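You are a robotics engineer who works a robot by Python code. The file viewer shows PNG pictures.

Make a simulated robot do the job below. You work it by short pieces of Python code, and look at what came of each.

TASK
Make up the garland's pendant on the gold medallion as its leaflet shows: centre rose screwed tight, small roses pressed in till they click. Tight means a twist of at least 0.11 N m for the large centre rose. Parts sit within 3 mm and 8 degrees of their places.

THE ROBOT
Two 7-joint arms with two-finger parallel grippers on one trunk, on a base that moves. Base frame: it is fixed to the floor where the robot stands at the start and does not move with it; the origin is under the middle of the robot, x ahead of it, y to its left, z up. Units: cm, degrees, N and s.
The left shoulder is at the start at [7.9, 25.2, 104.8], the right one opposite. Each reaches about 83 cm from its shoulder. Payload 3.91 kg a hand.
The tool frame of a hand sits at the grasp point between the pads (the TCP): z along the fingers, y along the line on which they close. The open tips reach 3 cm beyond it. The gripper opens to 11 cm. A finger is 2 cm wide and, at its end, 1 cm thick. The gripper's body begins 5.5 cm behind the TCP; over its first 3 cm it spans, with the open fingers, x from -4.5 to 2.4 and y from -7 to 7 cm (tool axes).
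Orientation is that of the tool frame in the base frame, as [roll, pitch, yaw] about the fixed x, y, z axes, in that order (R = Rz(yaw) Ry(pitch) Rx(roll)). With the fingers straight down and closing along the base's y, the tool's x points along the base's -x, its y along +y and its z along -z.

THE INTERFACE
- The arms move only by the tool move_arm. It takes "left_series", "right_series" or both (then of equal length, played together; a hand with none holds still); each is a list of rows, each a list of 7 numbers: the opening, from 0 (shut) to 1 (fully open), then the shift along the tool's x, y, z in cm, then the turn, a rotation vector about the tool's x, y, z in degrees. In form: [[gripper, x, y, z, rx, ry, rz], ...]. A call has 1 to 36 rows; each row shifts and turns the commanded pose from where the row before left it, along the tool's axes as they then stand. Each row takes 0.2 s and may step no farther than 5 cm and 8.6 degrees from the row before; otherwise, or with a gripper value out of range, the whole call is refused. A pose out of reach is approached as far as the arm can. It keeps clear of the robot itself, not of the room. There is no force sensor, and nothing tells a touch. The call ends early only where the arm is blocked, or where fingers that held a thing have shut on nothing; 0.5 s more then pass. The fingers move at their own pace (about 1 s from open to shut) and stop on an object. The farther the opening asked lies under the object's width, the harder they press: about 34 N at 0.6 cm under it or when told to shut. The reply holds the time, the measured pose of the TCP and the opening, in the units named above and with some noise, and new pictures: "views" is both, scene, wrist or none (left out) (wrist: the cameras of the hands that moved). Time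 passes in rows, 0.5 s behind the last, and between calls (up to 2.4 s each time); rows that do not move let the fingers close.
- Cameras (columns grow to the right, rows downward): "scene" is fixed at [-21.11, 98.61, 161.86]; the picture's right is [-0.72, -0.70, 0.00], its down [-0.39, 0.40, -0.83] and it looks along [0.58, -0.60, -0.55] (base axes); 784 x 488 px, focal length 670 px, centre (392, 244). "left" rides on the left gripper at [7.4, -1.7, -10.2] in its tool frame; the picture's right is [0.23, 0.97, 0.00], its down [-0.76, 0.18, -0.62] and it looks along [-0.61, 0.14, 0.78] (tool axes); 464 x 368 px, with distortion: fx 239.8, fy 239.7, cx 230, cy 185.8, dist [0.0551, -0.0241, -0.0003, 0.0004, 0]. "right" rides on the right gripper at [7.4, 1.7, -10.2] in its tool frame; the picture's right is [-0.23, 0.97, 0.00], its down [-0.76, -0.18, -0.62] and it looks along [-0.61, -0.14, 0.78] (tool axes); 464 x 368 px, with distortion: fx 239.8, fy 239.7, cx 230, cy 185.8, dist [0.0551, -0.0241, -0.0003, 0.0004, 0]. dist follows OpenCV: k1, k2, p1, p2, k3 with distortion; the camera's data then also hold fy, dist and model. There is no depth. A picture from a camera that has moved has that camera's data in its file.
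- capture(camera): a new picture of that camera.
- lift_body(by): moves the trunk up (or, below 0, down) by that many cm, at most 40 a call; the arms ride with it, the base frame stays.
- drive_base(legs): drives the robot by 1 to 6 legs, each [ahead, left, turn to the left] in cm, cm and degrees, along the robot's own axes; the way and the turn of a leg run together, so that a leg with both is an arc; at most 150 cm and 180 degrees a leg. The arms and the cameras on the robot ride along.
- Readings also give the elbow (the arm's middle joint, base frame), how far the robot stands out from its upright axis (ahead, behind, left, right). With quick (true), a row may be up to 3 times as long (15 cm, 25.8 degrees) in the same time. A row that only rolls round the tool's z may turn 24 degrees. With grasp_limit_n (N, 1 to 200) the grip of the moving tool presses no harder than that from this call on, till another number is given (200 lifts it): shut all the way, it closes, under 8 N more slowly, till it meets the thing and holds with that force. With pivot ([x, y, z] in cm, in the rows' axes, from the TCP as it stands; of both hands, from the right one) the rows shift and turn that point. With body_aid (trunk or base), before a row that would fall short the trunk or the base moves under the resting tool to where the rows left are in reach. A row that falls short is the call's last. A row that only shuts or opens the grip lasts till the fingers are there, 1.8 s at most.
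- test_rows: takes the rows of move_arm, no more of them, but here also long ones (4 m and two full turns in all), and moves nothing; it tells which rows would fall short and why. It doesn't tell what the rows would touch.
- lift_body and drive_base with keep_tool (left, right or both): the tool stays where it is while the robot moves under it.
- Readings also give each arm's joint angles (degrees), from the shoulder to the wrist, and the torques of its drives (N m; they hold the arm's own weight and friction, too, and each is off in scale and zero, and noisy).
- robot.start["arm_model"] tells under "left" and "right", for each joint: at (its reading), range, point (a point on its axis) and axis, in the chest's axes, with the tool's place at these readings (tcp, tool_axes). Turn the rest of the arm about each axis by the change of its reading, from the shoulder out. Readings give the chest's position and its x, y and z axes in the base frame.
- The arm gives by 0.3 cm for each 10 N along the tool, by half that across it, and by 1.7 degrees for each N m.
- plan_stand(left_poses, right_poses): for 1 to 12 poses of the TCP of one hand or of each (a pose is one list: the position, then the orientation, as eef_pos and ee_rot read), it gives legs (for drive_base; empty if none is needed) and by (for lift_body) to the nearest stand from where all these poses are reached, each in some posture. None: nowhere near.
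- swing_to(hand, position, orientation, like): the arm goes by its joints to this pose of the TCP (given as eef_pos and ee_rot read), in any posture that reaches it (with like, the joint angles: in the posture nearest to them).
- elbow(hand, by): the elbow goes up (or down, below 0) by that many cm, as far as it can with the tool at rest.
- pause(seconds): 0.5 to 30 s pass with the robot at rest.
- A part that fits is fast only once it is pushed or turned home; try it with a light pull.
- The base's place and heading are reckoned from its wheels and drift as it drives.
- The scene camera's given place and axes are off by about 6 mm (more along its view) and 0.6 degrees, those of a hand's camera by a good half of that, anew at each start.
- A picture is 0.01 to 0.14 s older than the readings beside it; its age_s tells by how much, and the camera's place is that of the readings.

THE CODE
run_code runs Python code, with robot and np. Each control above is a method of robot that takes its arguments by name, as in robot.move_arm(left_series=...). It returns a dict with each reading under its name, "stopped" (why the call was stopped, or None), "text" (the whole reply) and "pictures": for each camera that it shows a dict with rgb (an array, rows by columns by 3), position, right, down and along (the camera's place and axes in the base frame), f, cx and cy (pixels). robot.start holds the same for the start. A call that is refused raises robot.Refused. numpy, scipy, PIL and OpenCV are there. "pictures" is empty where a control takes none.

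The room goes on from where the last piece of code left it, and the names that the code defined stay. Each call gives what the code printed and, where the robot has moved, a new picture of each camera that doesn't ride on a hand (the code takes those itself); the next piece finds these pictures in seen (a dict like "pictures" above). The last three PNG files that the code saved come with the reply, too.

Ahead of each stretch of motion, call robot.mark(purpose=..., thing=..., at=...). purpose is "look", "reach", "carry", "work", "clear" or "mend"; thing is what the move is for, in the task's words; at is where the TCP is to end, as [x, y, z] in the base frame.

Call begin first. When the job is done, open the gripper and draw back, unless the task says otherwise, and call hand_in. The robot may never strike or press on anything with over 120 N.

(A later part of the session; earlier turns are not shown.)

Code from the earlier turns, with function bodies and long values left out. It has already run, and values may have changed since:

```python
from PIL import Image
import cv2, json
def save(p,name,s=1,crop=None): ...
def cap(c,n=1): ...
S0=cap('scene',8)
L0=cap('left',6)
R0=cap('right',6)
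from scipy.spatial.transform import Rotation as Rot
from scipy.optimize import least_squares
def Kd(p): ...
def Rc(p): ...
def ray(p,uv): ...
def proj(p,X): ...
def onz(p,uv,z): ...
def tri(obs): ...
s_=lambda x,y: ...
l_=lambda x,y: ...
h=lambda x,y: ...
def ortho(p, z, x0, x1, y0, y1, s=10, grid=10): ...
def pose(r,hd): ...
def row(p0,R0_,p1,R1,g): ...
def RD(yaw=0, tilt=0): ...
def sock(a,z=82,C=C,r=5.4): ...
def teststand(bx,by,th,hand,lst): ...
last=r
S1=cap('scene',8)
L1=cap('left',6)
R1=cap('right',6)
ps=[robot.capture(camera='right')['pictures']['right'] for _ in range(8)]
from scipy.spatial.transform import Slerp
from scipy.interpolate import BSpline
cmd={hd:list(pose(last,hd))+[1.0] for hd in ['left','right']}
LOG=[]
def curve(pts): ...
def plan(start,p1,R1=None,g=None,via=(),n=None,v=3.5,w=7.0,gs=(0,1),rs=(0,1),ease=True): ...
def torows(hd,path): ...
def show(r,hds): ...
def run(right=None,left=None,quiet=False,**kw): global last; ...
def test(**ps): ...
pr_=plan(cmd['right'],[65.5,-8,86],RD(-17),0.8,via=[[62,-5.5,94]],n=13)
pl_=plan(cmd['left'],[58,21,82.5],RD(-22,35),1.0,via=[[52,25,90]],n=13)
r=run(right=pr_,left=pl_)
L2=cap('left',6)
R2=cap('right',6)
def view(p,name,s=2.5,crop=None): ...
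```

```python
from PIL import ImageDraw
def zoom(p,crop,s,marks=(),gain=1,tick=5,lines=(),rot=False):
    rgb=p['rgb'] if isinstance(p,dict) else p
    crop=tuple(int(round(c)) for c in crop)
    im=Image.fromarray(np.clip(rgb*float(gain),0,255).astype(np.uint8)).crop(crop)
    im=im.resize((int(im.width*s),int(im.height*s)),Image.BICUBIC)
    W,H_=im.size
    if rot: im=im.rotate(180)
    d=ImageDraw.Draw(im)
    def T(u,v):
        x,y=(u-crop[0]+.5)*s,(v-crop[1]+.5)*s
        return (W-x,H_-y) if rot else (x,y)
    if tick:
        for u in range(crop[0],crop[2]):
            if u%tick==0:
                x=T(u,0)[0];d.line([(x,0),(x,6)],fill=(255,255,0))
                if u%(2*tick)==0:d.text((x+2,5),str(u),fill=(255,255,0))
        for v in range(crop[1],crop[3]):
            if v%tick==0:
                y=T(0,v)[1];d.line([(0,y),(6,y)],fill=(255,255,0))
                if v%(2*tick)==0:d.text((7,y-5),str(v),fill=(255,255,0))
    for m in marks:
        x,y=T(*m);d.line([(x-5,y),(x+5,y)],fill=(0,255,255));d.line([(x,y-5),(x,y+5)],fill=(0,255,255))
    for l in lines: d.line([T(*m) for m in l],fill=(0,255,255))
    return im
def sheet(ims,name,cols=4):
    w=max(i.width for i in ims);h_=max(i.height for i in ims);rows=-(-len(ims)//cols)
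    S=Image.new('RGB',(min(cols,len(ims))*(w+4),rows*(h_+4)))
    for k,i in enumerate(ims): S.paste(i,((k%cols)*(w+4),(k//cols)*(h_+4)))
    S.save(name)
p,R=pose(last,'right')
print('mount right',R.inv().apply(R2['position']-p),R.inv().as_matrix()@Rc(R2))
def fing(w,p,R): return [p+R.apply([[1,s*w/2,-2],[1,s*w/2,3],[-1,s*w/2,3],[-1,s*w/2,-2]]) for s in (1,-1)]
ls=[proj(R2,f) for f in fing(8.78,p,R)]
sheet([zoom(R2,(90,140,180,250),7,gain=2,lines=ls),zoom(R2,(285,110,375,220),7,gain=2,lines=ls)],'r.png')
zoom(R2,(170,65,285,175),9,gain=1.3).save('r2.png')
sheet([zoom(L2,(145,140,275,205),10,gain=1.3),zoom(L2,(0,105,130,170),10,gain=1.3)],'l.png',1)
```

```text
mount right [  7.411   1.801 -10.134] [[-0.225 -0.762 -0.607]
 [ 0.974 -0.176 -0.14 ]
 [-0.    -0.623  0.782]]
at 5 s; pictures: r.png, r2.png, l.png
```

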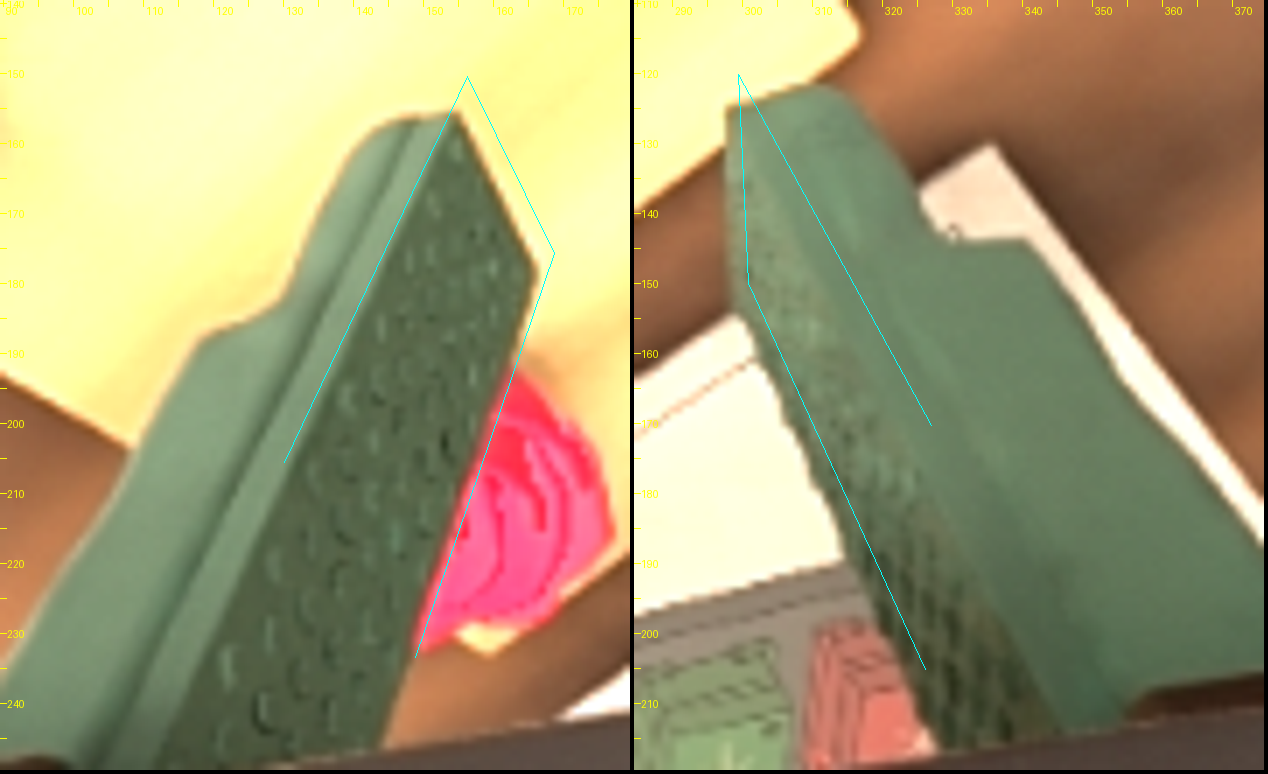

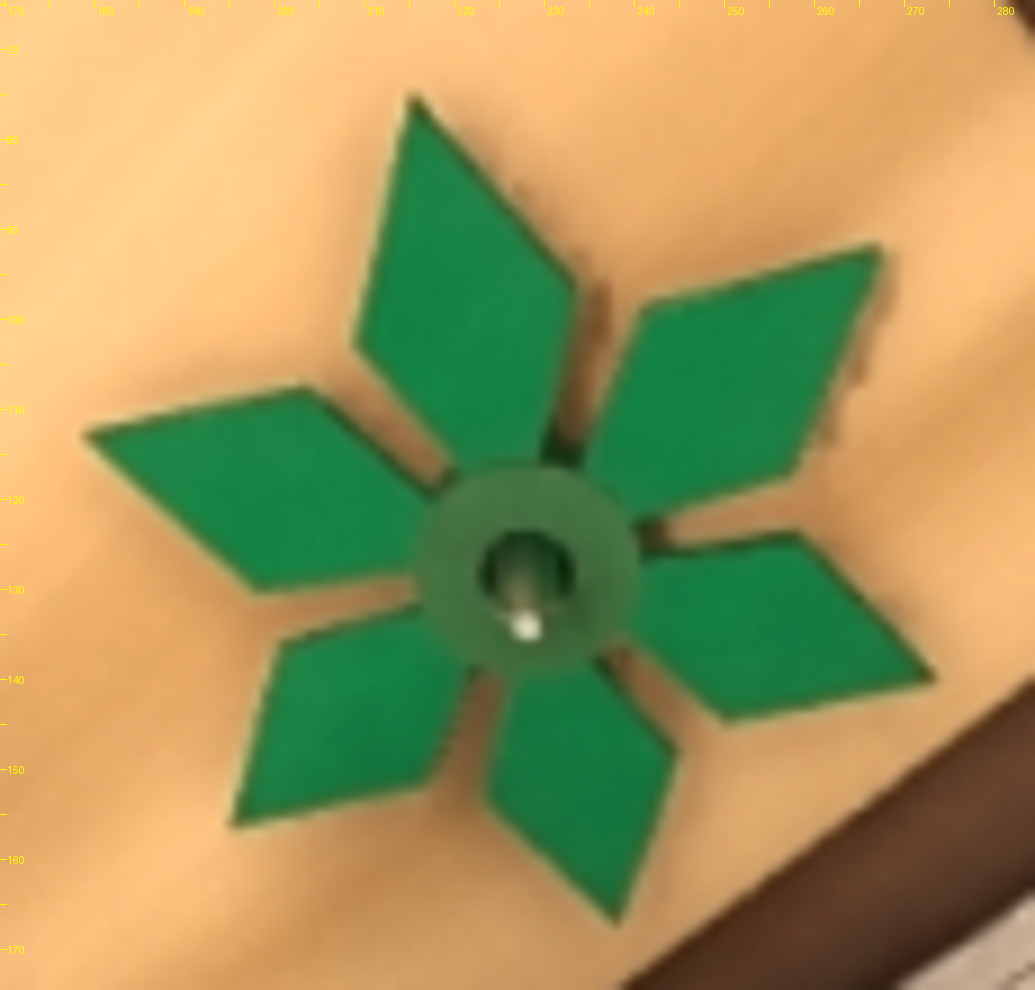

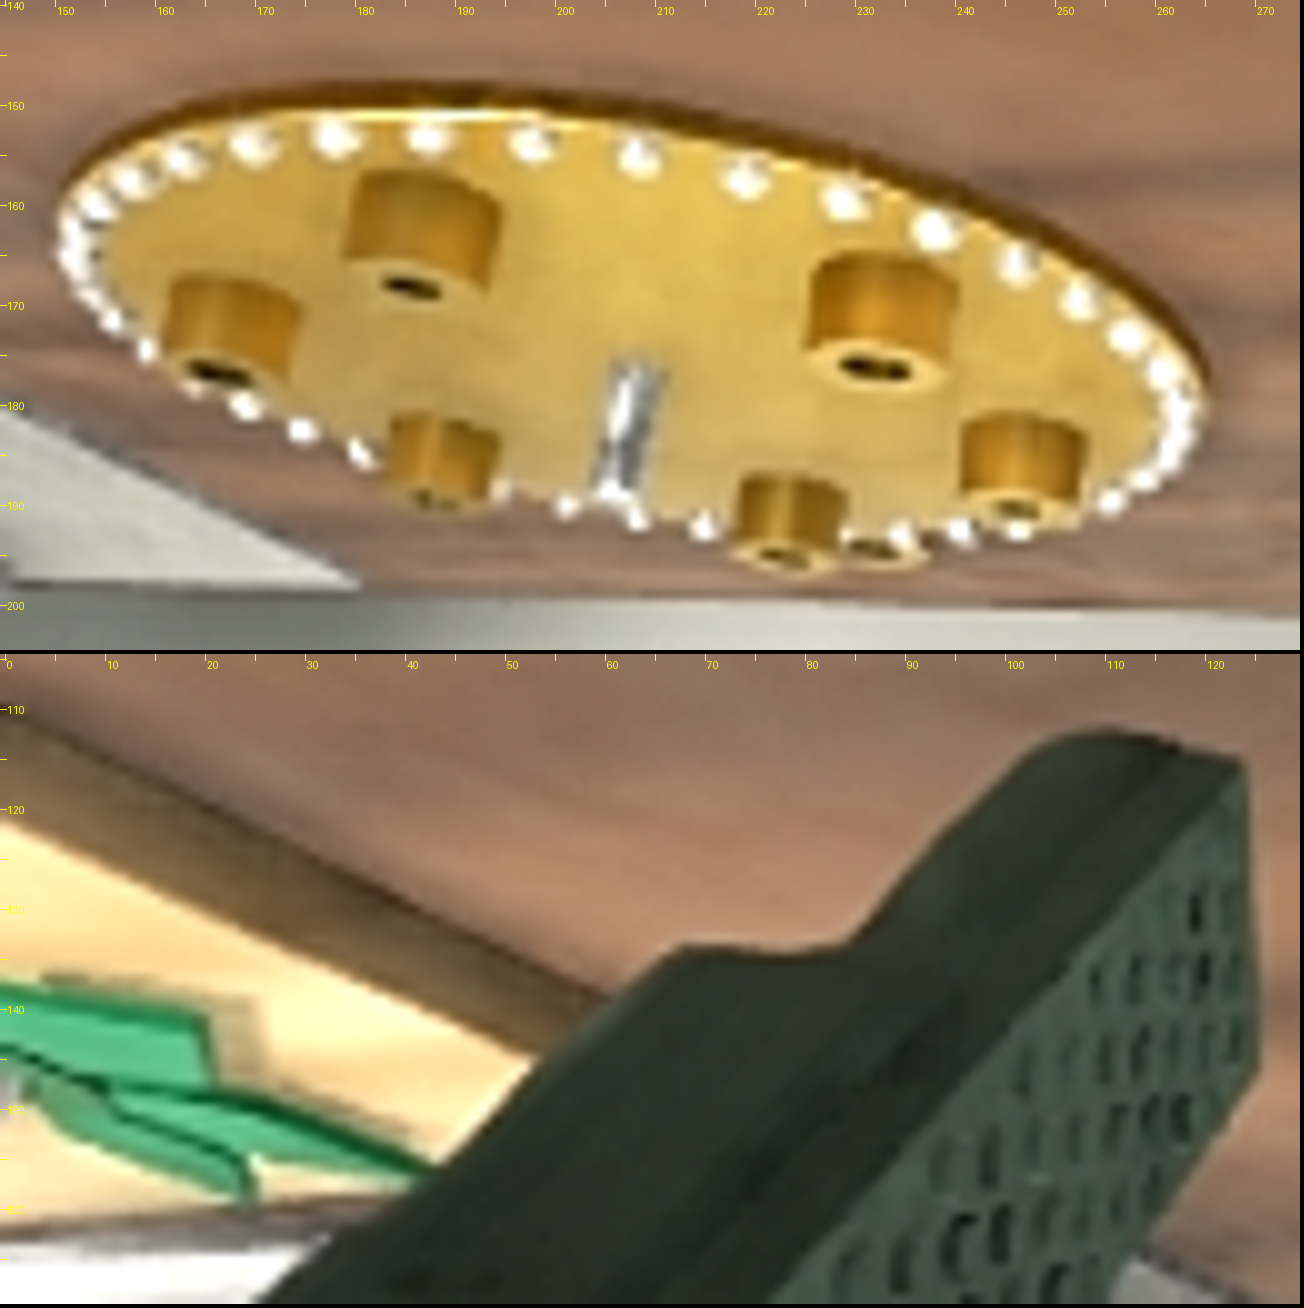

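```python
V={'S0':S0,'S1':S1,'L0':L0,'R0':R0,'L1':L1,'R1':R1,'L2':L2,'R2':R2}
def Z(x0,y0,s): return lambda x,y:(x0+x/s-.5,y0+y/s-.5)
H_=Z(0,0,2.5)
OBS={k:{} for k in V}
z=Z(300,160,5)
OBS['S0'].update(s12=z(153,397),s72=z(137,462),s132=z(234,497),s312=z(260,368),r1=z(861,330),r2=z(924,265),r3=z(1135,243),big=z(819,166))
OBS['S1'].update(s192=z(346,466),s252=z(354,400),tB=z(578,364),lf2=z(521,369),k43=z(636,322),k343=z(678,283),k283=z(759,284),k223=z(807,322),k163=z(769,364),k103=z(681,364))
z=Z(150,170,8)
OBS['L0'].update(s192=z(450,245),s252=z(253,324),s132=z(650,334),s72=z(642,485),s312=z(273,479))
OBS['L0'].update(w1=H_(55,105),r1=H_(143,290),tB=H_(320,450),uA=H_(775,241),uB=H_(731,461),lf2=H_(338,473),dh=H_(840,397),bar=H_(1026,326),nut=H_(877,321))
z=Z(180,120,8)
OBS['R0'].update(w1=z(825,371),w2=z(531,484),r3=z(263,591),r1=z(930,619),r2=z(660,712),w3=z(410,796),tA=z(922,70),tD=z(50,442),k223=z(810,704),k103=z(1075,721),k283=z(783,815))
z=Z(0,50,7)
OBS['R1'].update(w1=z(659,349),w2=z(321,379),r1=z(817,696),r2=z(523,720),w3=z(231,745),big=z(473,1016),tA=z(848,82),tB=z(1166,1000),k223=z(778,800),k283=z(755,920))
OBS['R1'].update(s192=H_(582,511),s252=H_(531,535),s132=H_(637,531),s312=H_(537,577),uA=H_(787,288),uB=H_(769,464),lf2=H_(433,501),bar=H_(1012,334),nut=H_(884,340),dh2=H_(803,452))
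OBS['L1'].update(s132=H_(29,323),s72=H_(42,397),dh=H_(342,228),dh2=H_(271,278),bar=H_(530,200),nut=H_(373,133),ds=H_(306,256))
z=Z(145,140,10)
OBS['L2'].update(s192=z(411,287),s252=z(220,374),s132=z(875,367),s72=z(1018,510),s12=z(783,557),s312=z(437,500),dh2=H_(916,345),ds=H_(1012,293),uB=H_(822,347))
z=Z(170,65,9)
OBS['R2'].update(k163=z(412,96),k103=z(884,247),k43=z(938,681),k343=z(620,927),k283=z(230,828),k223=z(82,436))
OBS['R2'].update(r1=H_(384,65),r2=H_(231,273),w3=H_(119,418),tB=H_(793,288),lf2=H_(838,326),s252=H_(1146,269))
def up(p,uv,rad,s=8):
    g=np.arange(-rad,rad+1e-6,1/s);U,W=np.meshgrid(uv[0]+g,uv[1]+g)
    return cv2.remap(p['rgb'].astype(np.float32),U.astype(np.float32),W.astype(np.float32),cv2.INTER_CUBIC,borderMode=cv2.BORDER_REPLICATE),U,W
from scipy import ndimage as ndi
def blob(p,uv,rad,kind):
    im,U,W=up(p,uv,rad);c=im.shape[0]//2
    if kind=='pearl':
        f=im[...,1]/(im[...,0]+5);lo=np.percentile(f,25);hi=f[c-3:c+4,c-3:c+4].mean();m=f>lo+.55*(hi-lo)
    else:
        f=im[...,0]+im[...,1];lo=f[c-5:c+6,c-5:c+6].min();hi=np.percentile(f,75);m=f<lo+.45*(hi-lo)
    lab,_=ndi.label(m);l=lab[c,c]
    if l==0: return uv
    m=ndi.binary_fill_holes(lab==l)
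    if m[0].any() or m[-1].any() or m[:,0].any() or m[:,-1].any(): return uv
    return (U[m].mean(),W[m].mean())
def refine(v):
    for n,uv in OBS[v].items():
        if n in('r1','r2','r3','big'): OBS[v][n]=blob(V[v],uv,11 if v not in('S0','R0','R1','L0') else 5,'pearl')
        elif n[0]=='s' and n[1].isdigit() or n in('dh','dh2','bar'): OBS[v][n]=blob(V[v],uv,9,'dark')
def osheet(vs,name,rad=9,s=7,cols=10):
    ims=[]
    for v in vs:
        for n,uv in OBS[v].items():
            im=zoom(V[v],(round(uv[0])-rad,round(uv[1])-rad,round(uv[0])+rad+1,round(uv[1])+rad+1),s,[uv],tick=0,gain=1.25);ImageDraw.Draw(im).text((2,2),v+' '+n,fill=(0,255,255));ims.append(im)
    sheet(ims,name,cols)
for v in V: refine(v)
osheet(list(V),'o.png')
sheet([zoom(R1,(120,150,160,195),10,gain=2),zoom(R1,(300,110,340,155),10,gain=2),zoom(L2,(100,108,140,153),10,gain=2),zoom(L2,(290,148,330,193),10,gain=2),zoom(R0,(120,150,160,195),10,gain=2.5),zoom(R0,(300,110,340,155),10,gain=2.5)],'f.png',3)
```

```text
at 5 s; pictures: o.png, f.png
```

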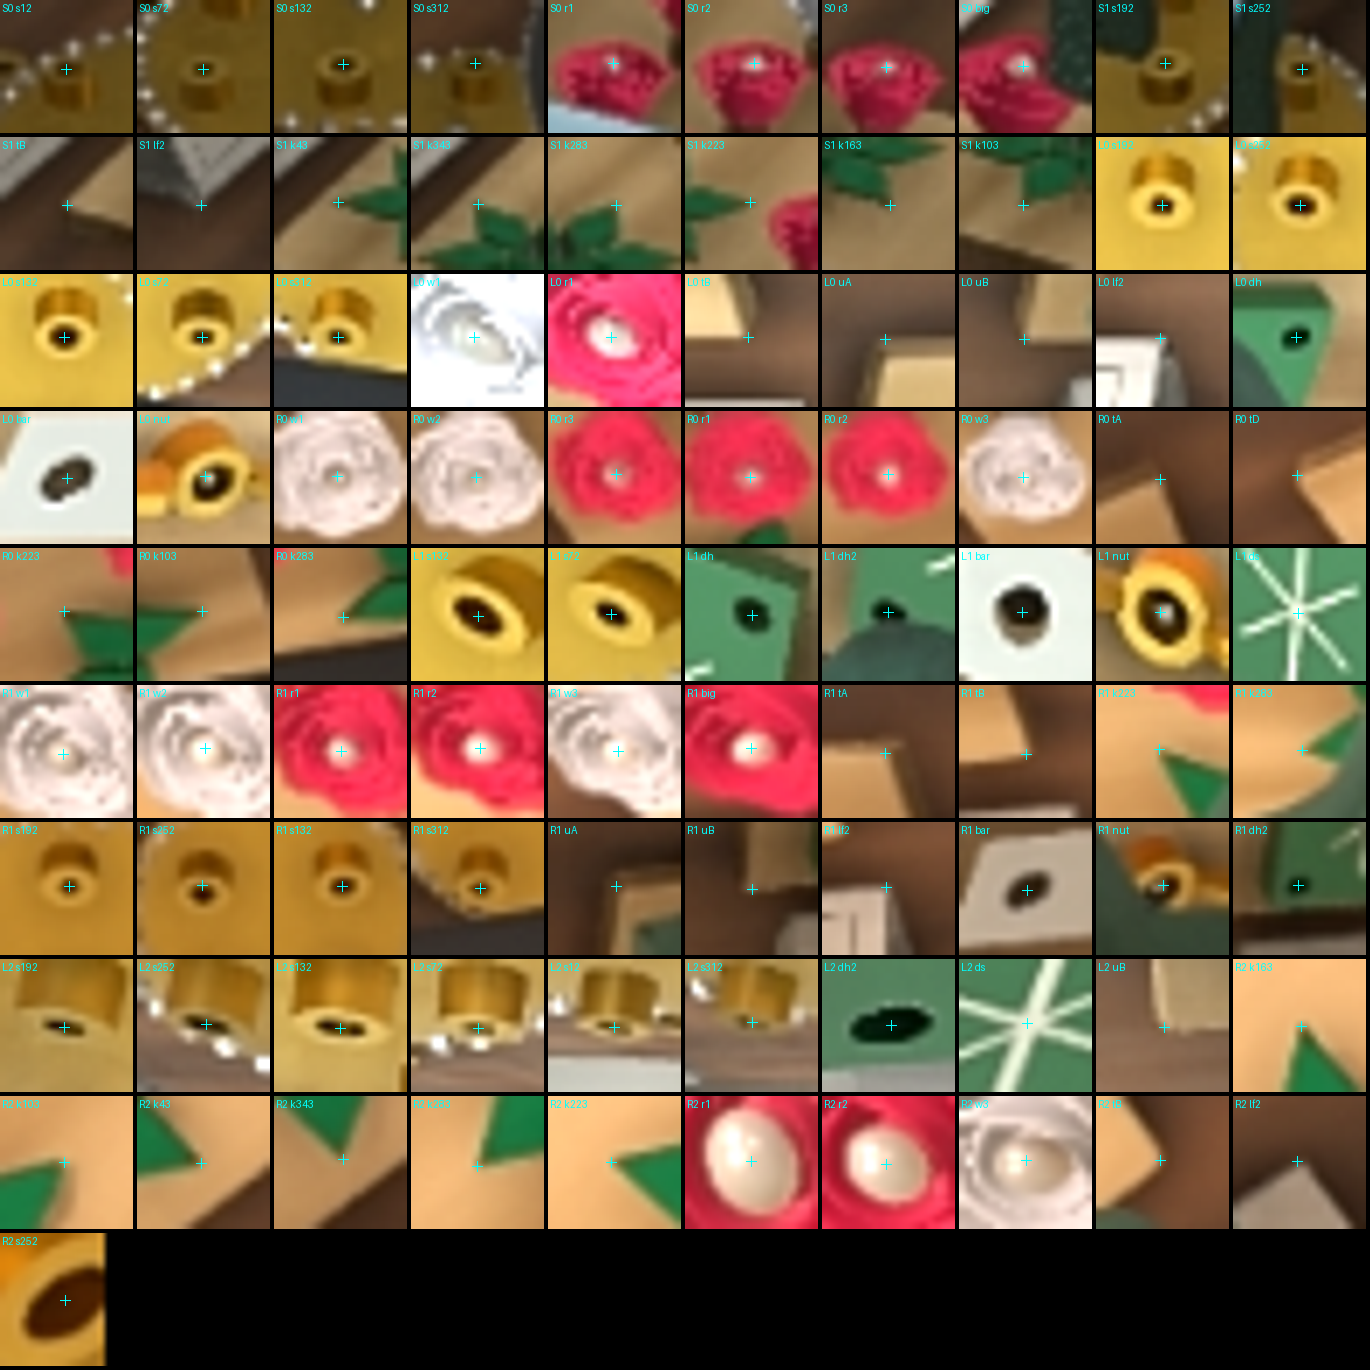

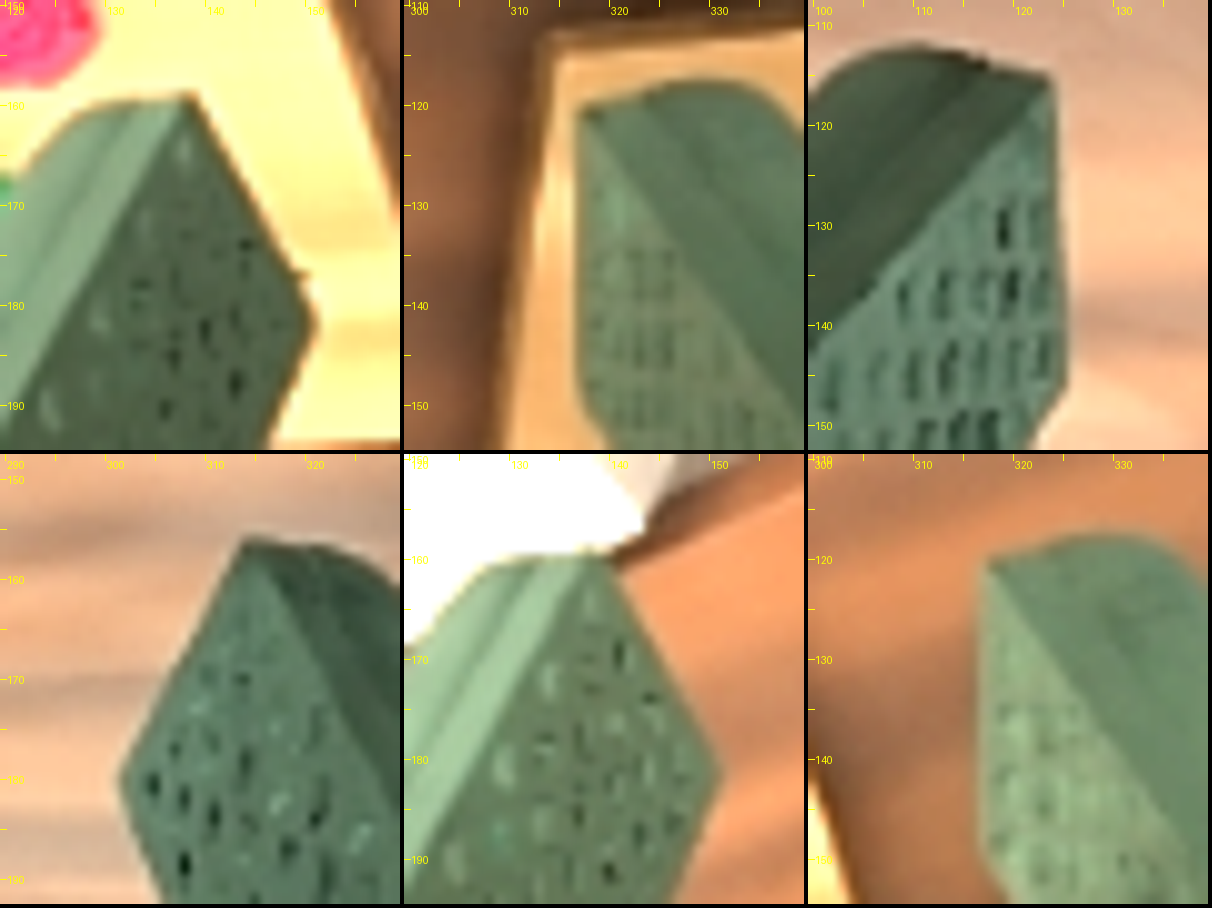

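```python
def nud(v,n,dx,dy,s=7): OBS[v][n]=(OBS[v][n][0]+dx/s,OBS[v][n][1]+dy/s)
nud('S0','s12',2,1);nud('S0','s132',0,3);nud('L0','nut',4,3);nud('L0','uA',-3,14);nud('L1','bar',0,4);nud('L1','nut',3,2);del OBS['L1']['dh2']
nud('R1','s252',1,4);nud('R1','nut',-2,3);nud('R1','uA',3,3);nud('R2','s252',1,2);nud('R2','w3',6,5);nud('R2','lf2',4,2);nud('R1','w2',2,3);nud('R1','w3',0,3);nud('R1','w1',3,2);nud('L2','s312',0,2);nud('L0','w1',4,3)
FING={'R':[(11,-1,1,(138.3,158.4)),(11,-1,-1,(151.4,181.6)),(11,1,1,(316.8,119.6)),(11,1,-1,(316.7,149.4)),(8.79,-1,1,(155.0,155.0)),(8.79,-1,-1,(166.6,178.2)),(8.79,1,1,(297.6,124.4)),(8.79,1,-1,(298.6,153.5))],
      'L':[(11,-1,1,(124.0,115.0)),(11,-1,-1,(125.4,146.2)),(11,1,1,(313.9,155.3)),(11,1,-1,(301.0,179.7))]}
# nominal mounts (camera looks at the TCP-ish)
def nom(sg):
    al=np.array([-.6067,-.1415*sg,.7823]);al/=np.linalg.norm(al);ri=np.array([-.2272*sg,.9738,0]);ri-=al*(ri@al);ri/=np.linalg.norm(ri)
    return np.array([7.38,1.72*sg,-10.2]),np.stack([ri,np.cross(al,ri),al],1)
NOM={'R':nom(1),'L':nom(-1)}
def pj(K,d,Xc):
    Xc=np.atleast_2d(Xc);x=Xc[:,0]/Xc[:,2];y=Xc[:,1]/Xc[:,2];r2=x*x+y*y;f=1+d[0]*r2+d[1]*r2*r2
    return np.stack([K[0,0]*(x*f+2*d[2]*x*y+d[3]*(r2+2*x*x))+K[0,2],K[1,1]*(y*f+d[2]*(r2+2*y*y)+2*d[3]*x*y)+K[1,2]],1)
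rv=lambda a:cv2.Rodrigues(np.radians(np.array(a,float)))[0]
PAR={'mR':np.zeros(6),'mL':np.zeros(6),'mS':np.zeros(6),'odo':np.zeros(3),'fing':np.array([1.,3,0]),'s':np.array([76.2,13.6,76.6,5.5,0]),'k':np.array([65.7,-8,77,4,0])}
def campose(v,p,P):
    o=np.array(p['position'],float);R=Rc(p)
    if 'n'+v in P: o=o+P['n'+v][:3];R=rv(P['n'+v][3:])@R
    m=P['m'+v[0]];o=o+R@m[:3];R=R@rv(m[3:])
    if v in('L0','R0'):
        Q=rv([0,0,P['odo'][2]]);o=Q@o+[P['odo'][0],P['odo'][1],0];R=Q@R
    return o,R
import re
def point(n,P):
    m=re.match(r'^([sk][a-z]?)(\d+)$',n)
    if m:
        c=P[m.group(1)];a=np.radians(int(m.group(2))+c[4]);return np.array([c[0]+c[3]*np.cos(a),c[1]+c[3]*np.sin(a),c[2]])
    return P[n]
SIG={'nut':.7,'lf2':.7,'uA':.7,'uB':.6,'tA':.6,'w1':.5,'w2':.5,'w3':.5}
EXTRA=[]
def ba(verbose=True):
    cnt={}
    for v in OBS:
        for n in OBS[v]: cnt.setdefault(n,[]).append(v)
    use={n for n in cnt if len(cnt[n])>1 or re.match(r'^([sk][a-z]?)(\d+)$',n)}
    for n in use:
        if not re.match(r'^([sk][a-z]?)(\d+)$',n) and n not in PAR: PAR[n]=tri([(V[v],OBS[v][n]) for v in cnt[n]])[0]
    for v in OBS:
        if v[0]!='S': PAR.setdefault('n'+v,np.zeros(6))
    keys=list(PAR);sz=np.cumsum([0]+[len(PAR[k]) for k in keys])
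    un=lambda x:{k:x[sz[i]:sz[i+1]] for i,k in enumerate(keys)}
    def res(x,rep=False):
        P=un(x);o=[]
        for v in OBS:
            ns=[n for n in OBS[v] if n in use]
            if ns:
                c,R=campose(v,V[v],P);e=pj(*Kd(V[v]),(np.array([point(n,P) for n in ns])-c)@R)-np.array([OBS[v][n] for n in ns])
                sg=np.array([SIG.get(n,.6 if n[0]=='k' else .35) for n in ns]);o.append((e/sg[:,None]).ravel())
                if rep: print(v,'rms %.2f'%np.sqrt((e**2).mean()),{n:tuple(map(float,np.round(q,1))) for n,q in zip(ns,e) if abs(q).max()>.8},P.get('n'+v,''))
            if v[0]!='S': o.append(P['n'+v]/([.04]*3+[.06]*3)/(3 if v[1:] in('0','1') else 1))
        for c in 'RL':
            m=P['m'+c];t,R=NOM[c];t=t+R@m[:3];R=R@rv(m[3:]);f=P['fing']
            X=np.array([[sx*f[0],sy*(w/2+f[2]),f[1]] for w,sy,sx,_ in FING[c]]);e=pj(*Kd(R2),(X-t)@R)-np.array([q[3] for q in FING[c]]);o.append(e.ravel()/.5)
            o.append(m/([.3]*3+[.4]*3))
            if rep: print('fing',c,e.round(1).tolist())
        o.append(P['mS']/[.6,.6,1.2,.6,.6,.6]);o.append(P['odo']/[.6,.6,.8]);o.append((P['fing']-[1,3,0])/[.1,.08,.05])
        zs=np.array([P[n][2] for n in('r1','r2','r3','w1','w2','w3')]);o.append((zs-zs.mean())/.04)
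        for f in EXTRA: o.append(np.atleast_1d(f(P)))
        return np.concatenate(o)
    s=least_squares(res,np.concatenate([PAR[k] for k in keys]),loss='soft_l1',f_scale=2,max_nfev=25)
    PAR.update(un(s.x));sd=un(np.sqrt(np.diag(np.linalg.pinv(s.jac.T@s.jac))))
    if verbose:
        res(s.x,True)
        for k in keys:
            if k[0]!='n': print(k,PAR[k],'+-',sd[k].round(2))
def cal(p,v):
    o,R=campose(v,p,PAR);q=dict(p);q.update(position=o,right=R[:,0],down=R[:,1],along=R[:,2]);return q
CV=lambda v:cal(V[v],v)
import time;t0=time.time();ba();print(time.time()-t0)
```

```text
S0 rms 0.13 {} 
S1 rms 0.29 {} 
L0 rms 0.21 {} [-0.009  0.007 -0.075 -0.008  0.069 -0.014]
R0 rms 0.21 {} [ 0.01  -0.003  0.017 -0.05  -0.052 -0.019]
L1 rms 0.05 {} [ 0.03  -0.003  0.024 -0.007 -0.063  0.077]
R1 rms 0.21 {'uB': (-0.8, -0.0)} [ 0.008 -0.023 -0.004  0.017  0.044  0.023]
L2 rms 0.09 {} [-0.018 -0.009 -0.012 -0.002  0.016 -0.018]
R2 rms 0.16 {} [ 0.013  0.011  0.015  0.014 -0.014 -0.005]
fing R [[0.2, -0.2], [0.1, 0.1], [-0.0, 0.5], [0.1, -0.3], [-0.3, -0.2], [0.1, 0.6], [-0.4, 0.0], [0.2, -0.8]]
fing L [[0.0, -0.0], [0.2, -0.1], [0.0, -0.1], [-0.1, 0.4]]
mR [ 0.12  -0.19  -0.298  0.137  0.327  0.156] +- [0.05 0.07 0.11 0.19 0.17 0.11]
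mL [ 0.566 -0.081  0.479  0.282 -0.132  0.074] +- [0.05 0.06 0.1  0.16 0.17 0.11]
mS [-0.185 -0.099 -0.551  0.172 -0.141  0.52 ] +- [0.52 0.52 0.46 0.19 0.19 0.15]
odo [ 0.014  0.082 -0.332] +- [0.14 0.23 0.19]
fing [0.974 2.945 0.073] +- [0.01 0.08 0.04]
s [76.524 13.625 76.581  5.477 -1.402] +- [0.1  0.06 0.1  0.02 0.22]
k [66.601 -8.434 76.733  4.258 -0.056] +- [0.09 0.06 0.14 0.03 0.29]
uA [49.554 23.204 77.023] +- [0.42 0.56 1.4 ]
dh [57.253 30.966 77.483] +- [0.12 0.07 0.16]
r2 [ 59.642 -15.123  79.866] +- [0.07 0.08 0.13]
tB [69.677 -1.463 76.188] +- [0.1  0.06 0.13]
lf2 [72.373 -0.372 75.396] +- [0.15 0.07 0.2 ]
dh2 [61.949 28.766 77.484] +- [0.18 0.08 0.13]
uB [64.25  26.921 76.242] +- [0.19 0.08 0.14]
r1 [58.092 -8.334 79.874] +- [0.07 0.06 0.12]
w3 [ 61.202 -21.931  79.856] +- [0.09 0.11 0.13]
w2 [ 51.835 -16.908  79.866] +- [0.1  0.1  0.13]
tA [45.659 -6.929 76.108] +- [0.12 0.1  0.27]
bar [50.552 38.381 78.025] +- [0.12 0.11 0.18]
ds [59.66  29.876 77.484] +- [0.12 0.07 0.1 ]
r3 [ 53.494 -23.771  79.867] +- [0.12 0.11 0.13]
w1 [ 50.258 -10.083  79.871] +- [0.09 0.08 0.13]
big [ 68.835 -18.566  80.288] +- [0.27 0.26 0.29]
1.779008150100708
at 5 s; pictures: none, as the robot has not moved
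```

```python
tips=np.array([point('k%d'%a,PAR) for a in range(43,360,60)])
print(proj(CV('L2'),tips))
z=Z(170,65,9)
sh={'163a':z(355,346),'163b':z(577,292),'103a':z(645,305),'103b':z(796,474),'43a':z(798,535),'43b':z(727,723),'343a':z(679,751),'343b':z(484,798),'283a':z(430,785),'283b':z(280,644),'223a':z(257,594),'223b':z(306,390)}
for zz in (76.4,76.7):
  for n,uv in sh.items():
    q=onz(CV('R2'),uv,zz)[:2]-PAR['k'][:2];a=np.radians(int(n[:-1]));print(n,np.round([q@[np.cos(a),np.sin(a)],q@[-np.sin(a),np.cos(a)]],2),end=' ')
  print()
def circ(c,r,z=None,n=48):
    a=np.linspace(0,2*np.pi,n+1);return np.stack([c[0]+r*np.cos(a),c[1]+r*np.sin(a),np.full(n+1,c[2] if z is None else z)],1)
print('hole',[onz(CV('R2'),z(527,572),zz) for zz in (76.5,76.7,76.9)],np.linalg.norm(onz(CV('R2'),z(480,572),76.7)-onz(CV('R2'),z(574,572),76.7)),np.linalg.norm(onz(CV('R2'),z(413,572),76.7)-onz(CV('R2'),z(641,572),76.7)))
ls=[proj(CV('L2'),[onz(CV('R2'),sh[n],zz) for zz in (76.2,76.7)]) for n in ('103b','43a','43b','343a','343b')]
zoom(L2,(0,120,70,170),18,proj(CV('L2'),tips),gain=1.1,lines=ls).save('l.png')
```

```text
[[ 45.279 157.48 ]
 [ 20.088 141.867]
 [-34.675 125.728]
 [-52.177 130.231]
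 [-17.902 147.497]
 [ 26.077 159.204]]
163a [2.26 1.09] 163b [ 2.27 -0.99] 103a [2.36 0.97] 103b [ 2.37 -1.19] 43a [2.46 0.89] 43b [ 2.5  -1.22] 343a [2.51 1.01] 343b [ 2.59 -1.09] 283a [2.54 1.2 ] 283b [ 2.5  -0.97] 223a [2.42 1.22] 223b [ 2.41 -0.89] 
163a [2.36 1.04] 163b [ 2.37 -1.  ] 103a [2.42 1.05] 103b [ 2.42 -1.08] 43a [2.38 1.01] 43b [ 2.42 -1.07] 343a [2.34 1.03] 343b [ 2.42 -1.04] 283a [2.41 1.08] 283b [ 2.37 -1.05] 223a [2.42 1.08] 223b [ 2.41 -1.  ] 
hole [array([66.759, -8.541, 76.5  ]), array([66.679, -8.494, 76.7  ]), array([66.6  , -8.448, 76.9  ])] 0.9056572830548054 2.196482003766016
at 5 s; pictures: l.png
```

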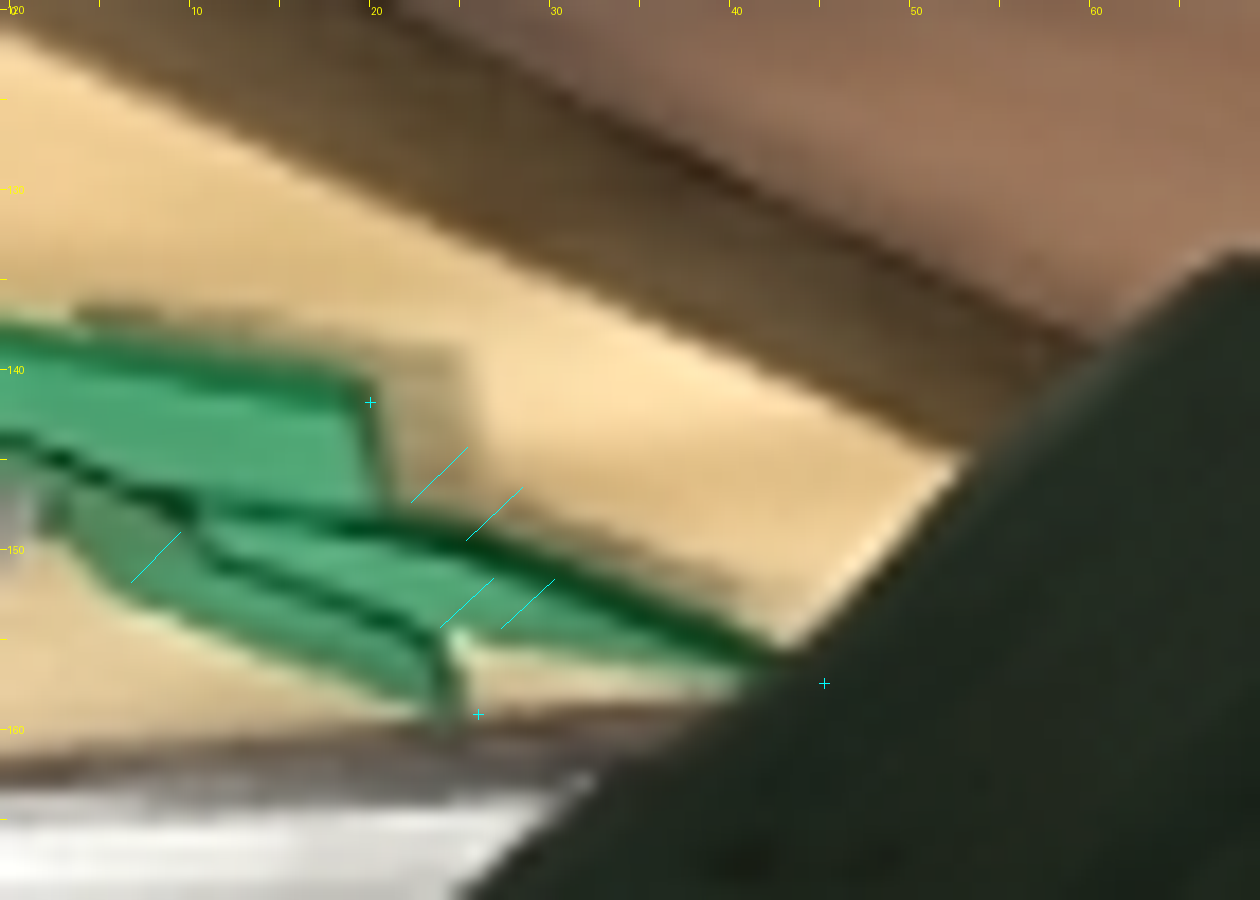

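```python
def tcpcam(p,c):
    t,Rm=NOM[c];R=Rc(p)@Rm.T;return np.array(p['position'])-R@t,Rot.from_matrix(R)
for v in ['R0','R1','R2','L0','L1','L2']:
    p,R=tcpcam(V[v],v[0]);print(v,p,R.as_euler('xyz',degrees=True))
for hd,c,p0,e0 in [('right','R',[43.7,8.21,104.6],[-179.9,-.1,-159.8]),('left','L',[48.67,39.31,100.1],[180,.1,-159.7])]:
    Q=Rot.from_euler('xyz',e0,degrees=True);p1,R1_=tcpcam(V[c+'1'],c)
    print(hd,'pred',p1+R1_.apply(Q.inv().apply(cmd[hd][0]-p0)),(R1_*Q.inv()*cmd[hd][1]).as_euler('xyz',degrees=True))
AM=robot.start['arm_model']
def fk(hd,q,r):
    m=AM[hd];p=np.array(m['tcp'],float);R=np.array(m['tool_axes']).T
    for i in range(6,-1,-1):
        Q=rv(np.array(m['axis'][i])*(q[i]-m['at'][i]));o=np.array(m['point'][i]);p=o+Q@(p-o);R=Q@R
    Cx=np.array(r['chest axes']).T
    return np.array(r['chest position'])+Cx@p,Rot.from_matrix(Cx@R)
for hd in ['right','left']:
    for r in [robot.start,last]:
        p,R=fk(hd,r[hd+'_joint angles'],r);print('fk',hd,p,R.as_euler('xyz',degrees=True))
    p=cap(hd);print(tcpcam(p,hd[0].upper())[0])
```

```text
R0 [ 33.144 -15.61  104.497] [-179.947   -0.032  179.991]
R1 [ 43.875   8.319 104.524] [-179.966    0.02  -159.805]
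R2 [65.683 -8.029 85.835] [-179.998   -0.197  163.036]
L0 [ 48.508  11.777 100.18 ] [ 179.982   -0.008 -179.971]
L1 [48.744 39.322 99.983] [ 179.99    -0.137 -159.74 ]
L2 [58.064 20.782 82.25 ] [-179.839   35.22   158.082]
right pred [65.703 -7.86  85.929] [179.875   0.056 162.995]
left pred [57.992 20.984 82.369] [-179.815   34.818  158.066]
fk right [ 33.154 -15.622 104.563] [-179.95     0.037  179.943]
fk right [65.654 -7.882 85.792] [179.942  -0.202 162.978]
[65.683 -8.029 85.835]
fk left [ 48.497  11.812 100.137] [179.964   0.012 179.949]
fk left [57.989 20.867 82.175] [-179.882   35.033  158.057]
[58.064 20.782 82.25 ]
at 5 s; pictures: none, as the robot has not moved
```

```python
cmd['right']=[np.array([65.69,-7.95,85.88]),Rot.from_euler('xyz',[179.93,-0.03,163.0],degrees=True),0.8]
cmd['left']=[np.array([58.0,20.9,82.3]),Rot.from_euler('xyz',[-179.83,34.95,158.07],degrees=True),1.0]
def est(hd='right',p=None):
    c=hd[0].upper();p=p or cap(hd)
    a,Ra=tcpcam(p,c);b,Rb=pose(last,hd);f,Rf=fk(hd,last[hd+'_joint angles'],last)
    e=lambda R:(R*cmd[hd][1].inv()).as_rotvec(degrees=True).round(2)
    print(hd,'cmd',cmd[hd][0],'cam',a-cmd[hd][0],e(Ra),'read',b-cmd[hd][0],'fk',f-cmd[hd][0],e(Rf))
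    return a,Ra
robot.mark(purpose='reach',thing='green leaf star',at=[66.6,-8.43,79.35])
run(right=plan(cmd['right'],[66.6,-8.41,79.38],RD(-17),0.8,via=[[66.6,-8.41,83]],n=6))
V['R3']=cap('right',6);est('right',V['R3'])
zoom(V['R3'],(110,70,360,240),5,proj(CV('R3'),tips),tick=10,gain=1.3).save('r.png')
```

```text
right t 6.3 pos [66.48 -8.37 79.38] err [-0.12  0.04  0.  ] roterr [ 0.15  0.16 -0.  ] w 8.78
   q [111.9, 68.8, -87.2, 105.9, -95.8, 83.8, -105.5] tau [13.79, 1.46, 7.8, 1.17, -0.08, -0.22, 0.19] chest [13.23, 13.73, 105.8] base [7.09, 11.37, 20.4]
right cmd [66.6  -8.41 79.38] cam [-0.177 -0.041 -0.051] [-0.03  0.11 -0.03] read [-0.12  0.04  0.  ] fk [-0.238  0.196 -0.062] [0.07 0.2  0.05]
at 6 s; pictures: scene, r.png
```

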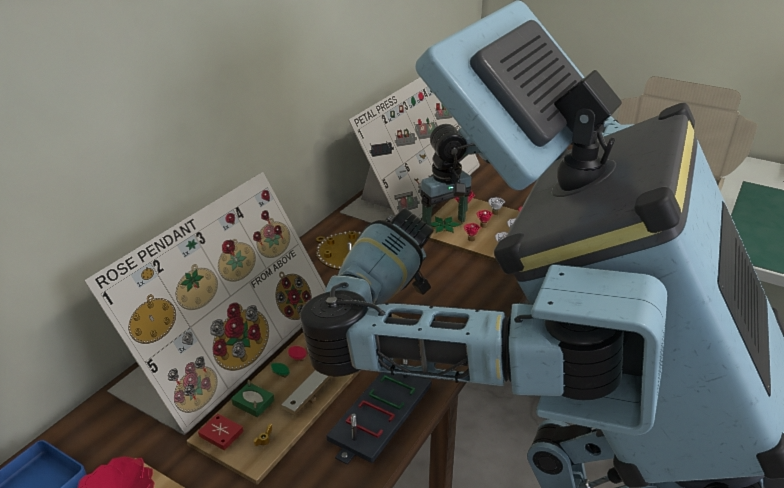

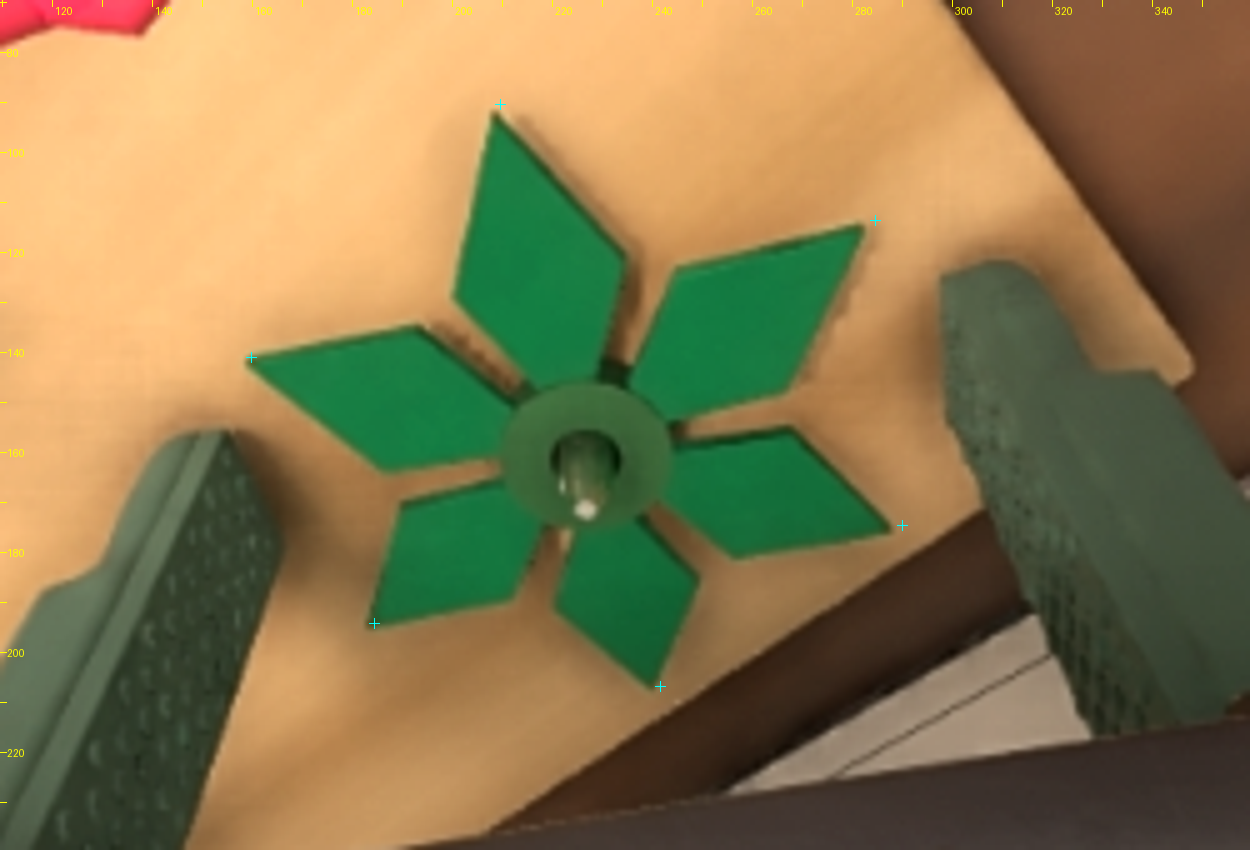

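```python
z=Z(110,70,5)
OBS['R3']=dict(k163=z(494,115),k103=z(866,227),k43=z(893,532),k343=z(655,690),k283=z(367,629),k223=z(244,363),tB=z(1199,371))
ba()
def toolcam(p,c='R'):
    m=PAR['m'+c];t,R=NOM[c];t=t+R@m[:3];R=R@rv(m[3:]);q=dict(p);q.update(position=t,right=R[:,0],down=R[:,1],along=R[:,2]);return q
def vtcp(v):
    a,Ra=tcpcam(V[v],v[0]);n=PAR.get('n'+v,np.zeros(6));o=np.array(V[v]['position']);Q=rv(n[3:])
    return o+n[:3]+Q@(a-o),Rot.from_matrix(Q)*Ra
a,Ra=vtcp('R3');print(a,Ra.inv().apply(PAR['k'][:3]-a))
```

```text
S0 rms 0.13 {} 
S1 rms 0.28 {} 
L0 rms 0.22 {} [-0.006  0.008 -0.067 -0.012  0.055 -0.004]
R0 rms 0.21 {} [ 0.006 -0.004  0.018 -0.053 -0.041 -0.028]
L1 rms 0.04 {} [ 0.032  0.003  0.024 -0.002 -0.068  0.071]
R1 rms 0.21 {'uB': (-0.8, -0.0)} [-0.006 -0.03   0.006  0.007  0.066  0.012]
L2 rms 0.09 {} [-0.016 -0.016 -0.013 -0.003  0.017 -0.023]
R2 rms 0.20 {} [ 0.02  -0.023  0.03  -0.004 -0.026 -0.02 ]
R3 rms 0.24 {} [-0.007  0.045 -0.014  0.02   0.008  0.018]
fing R [[0.2, -0.2], [0.1, 0.1], [-0.0, 0.6], [0.1, -0.3], [-0.3, -0.2], [0.1, 0.5], [-0.5, 0.1], [0.2, -0.8]]
fing L [[0.0, -0.0], [0.2, -0.1], [0.1, -0.1], [-0.1, 0.4]]
mR [ 0.132 -0.214 -0.299  0.066  0.287  0.151] +- [0.05 0.07 0.1  0.17 0.16 0.11]
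mL [ 0.578 -0.09   0.485  0.264 -0.175  0.063] +- [0.05 0.06 0.1  0.16 0.17 0.11]
mS [-0.204 -0.087 -0.665  0.184 -0.131  0.535] +- [0.52 0.52 0.45 0.19 0.19 0.15]
odo [-0.003  0.091 -0.355] +- [0.13 0.23 0.19]
fing [0.975 2.952 0.074] +- [0.01 0.08 0.04]
s [76.567 13.588 76.568  5.485 -1.434] +- [0.09 0.06 0.1  0.02 0.21]
k [66.62  -8.497 76.72   4.258 -0.123] +- [0.08 0.05 0.13 0.03 0.21]
uA [49.577 23.193 76.985] +- [0.42 0.56 1.39]
dh [57.286 30.957 77.448] +- [0.12 0.07 0.16]
r2 [ 59.65  -15.174  79.864] +- [0.07 0.07 0.12]
tB [69.707 -1.511 76.202] +- [0.09 0.05 0.12]
lf2 [72.406 -0.422 75.387] +- [0.15 0.07 0.2 ]
dh2 [61.989 28.762 77.456] +- [0.18 0.08 0.12]
uB [64.291 26.911 76.215] +- [0.19 0.08 0.14]
r1 [58.102 -8.375 79.87 ] +- [0.06 0.05 0.12]
w3 [ 61.208 -21.997  79.856] +- [0.08 0.11 0.13]
w2 [ 51.831 -16.952  79.864] +- [0.09 0.09 0.13]
tA [45.662 -6.967 76.09 ] +- [0.12 0.1  0.27]
bar [50.582 38.383 77.98 ] +- [0.12 0.11 0.18]
ds [59.683 29.87  77.466] +- [0.11 0.07 0.1 ]
r3 [ 53.49  -23.823  79.866] +- [0.11 0.11 0.13]
w1 [ 50.257 -10.12   79.868] +- [0.08 0.08 0.13]
big [ 68.863 -18.638  80.281] +- [0.27 0.25 0.29]
[66.415 -8.4   79.312] [-0.23  -0.031  2.592]
at 6 s; pictures: none, as the robot has not moved
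```

```python
c=cmd['right'];p=c[0]+[0.2,-0.07,0]
run(right=[[p,c[1],0.72],[p,c[1],0.0]],grasp_limit_n=14)
G=cap('right',6);est('right',G)
zoom(G,(110,70,360,240),5,proj(cal(G,'R'),[point('k%d'%a,PAR) for a in range(43,360,60)]),tick=10,gain=1.3).save('r.png')
```

```text
right t 8.4 pos [66.59 -8.53 79.35] err [-0.21 -0.05 -0.03] roterr [ 0.06  0.19 -0.1 ] w 5.96
   q [111.9, 68.7, -87.1, 105.4, -95.8, 83.8, -105.8] tau [13.85, 1.35, 7.47, 0.93, 0.03, -0.08, 0.26] chest [13.23, 13.73, 105.8] base [7.09, 11.37, 20.4]
right cmd [66.8  -8.48 79.38] cam [-0.19   0.017  0.014] [ 0.02  0.12 -0.04] read [-0.21 -0.05 -0.03] fk [-0.194  0.18  -0.035] [ 0.09  0.12 -0.05]
at 8 s; pictures: scene, r.png
```

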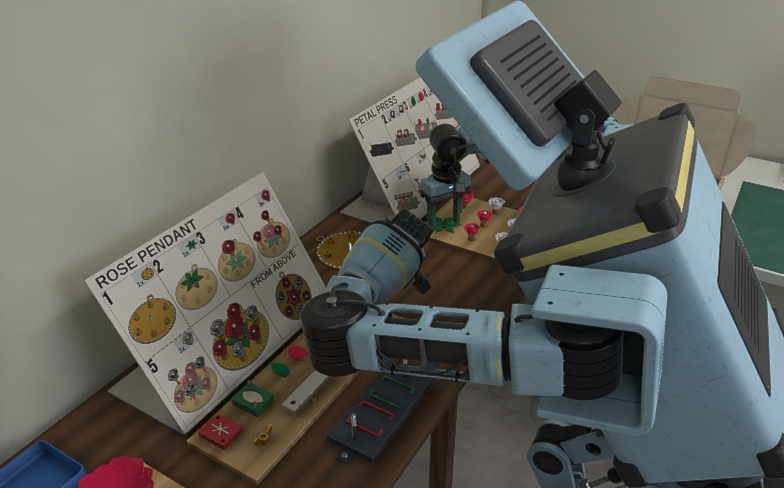

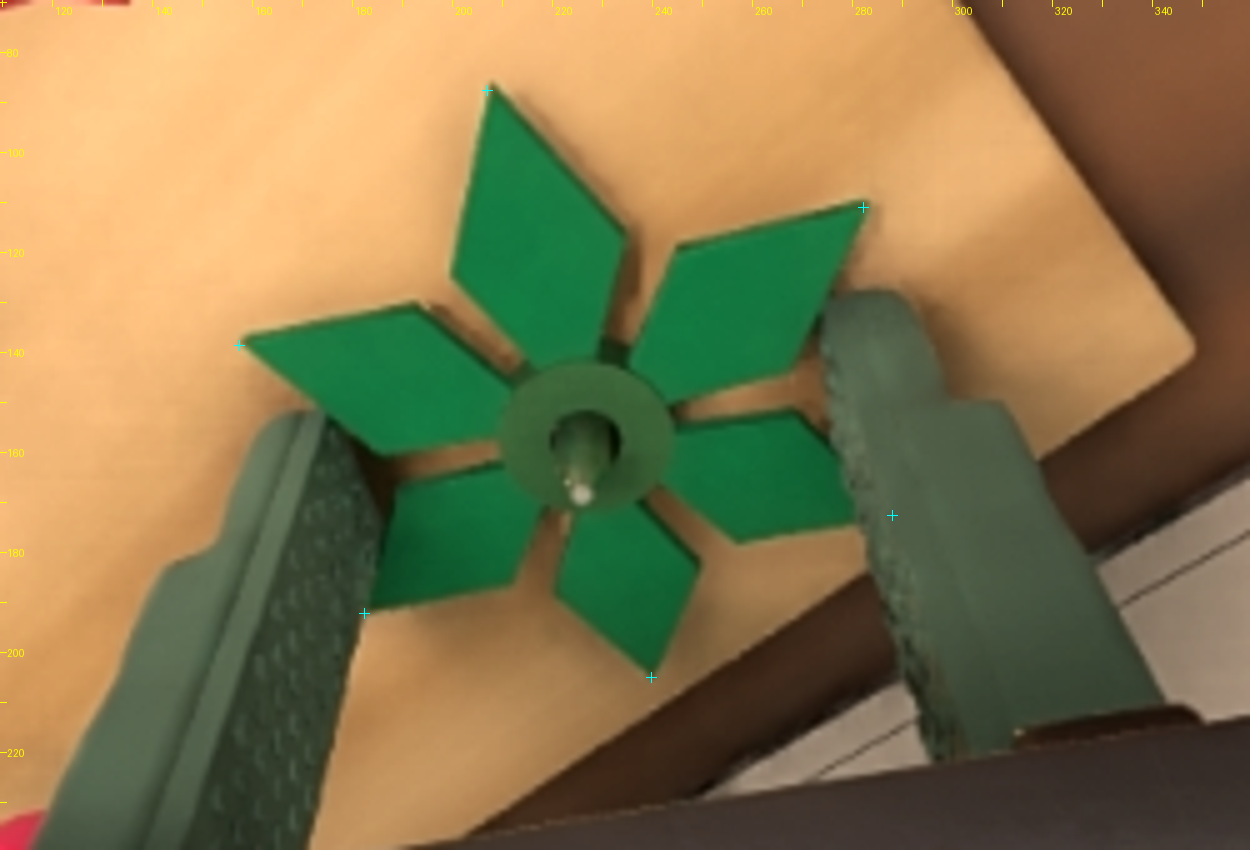

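```python
c=cmd['right'];M=PAR['s'][:2].copy()
robot.mark(purpose='carry',thing='green leaf star',at=[M[0],M[1],78.7])
up1=[[c[0]+[0,0,.6],c[1],0],[c[0]+[0,0,1.7],c[1],0]]
pa=up1+plan(up1[-1],[M[0]+.1,M[1],82.0],RD(-19.4),0,via=[c[0]+[0,0,5.5],[68.5,8,85],[M[0]-.5,M[1]-.3,85]],n=12,rs=(.2,.9))
print(test(right=pa))
run(right=pa)
V['R4']=cap('right',6);V['L4']=cap('left',6);est('right',V['R4'])
SA=[12,72,132,192,252,312]
socks=lambda key='s':np.array([point(key+str(a),PAR) for a in SA])
zoom(V['R4'],(100,30,370,240),5,proj(CV('R4'),socks()),tick=10,gain=1.3).save('r.png')
zoom(V['L4'],(140,140,290,240),8,proj(CV('L4'),socks()),tick=10,gain=1.2,rot=True).save('l.png')
```

```text
every row is in reach
right t 11.5 pos [76.66 13.7  81.98] err [-0.007  0.112 -0.02 ] roterr [ 0.12 -0.25  0.4 ] w 5.95
   q [117.0, 26.3, -85.5, 62.0, -95.8, 88.8, -105.1] tau [23.05, 0.91, 6.84, 1.47, -0.08, -0.2, 0.17] chest [13.22, 13.64, 105.93] base [7.09, 11.36, 20.4]
right cmd [76.667 13.588 82.   ] cam [-0.02   0.046 -0.01 ] [ 0.14 -0.27  0.28] read [-0.007  0.112 -0.02 ] fk [-0.06   0.149 -0.025] [ 0.11 -0.26  0.28]
at 12 s; pictures: scene, r.png, l.png
```

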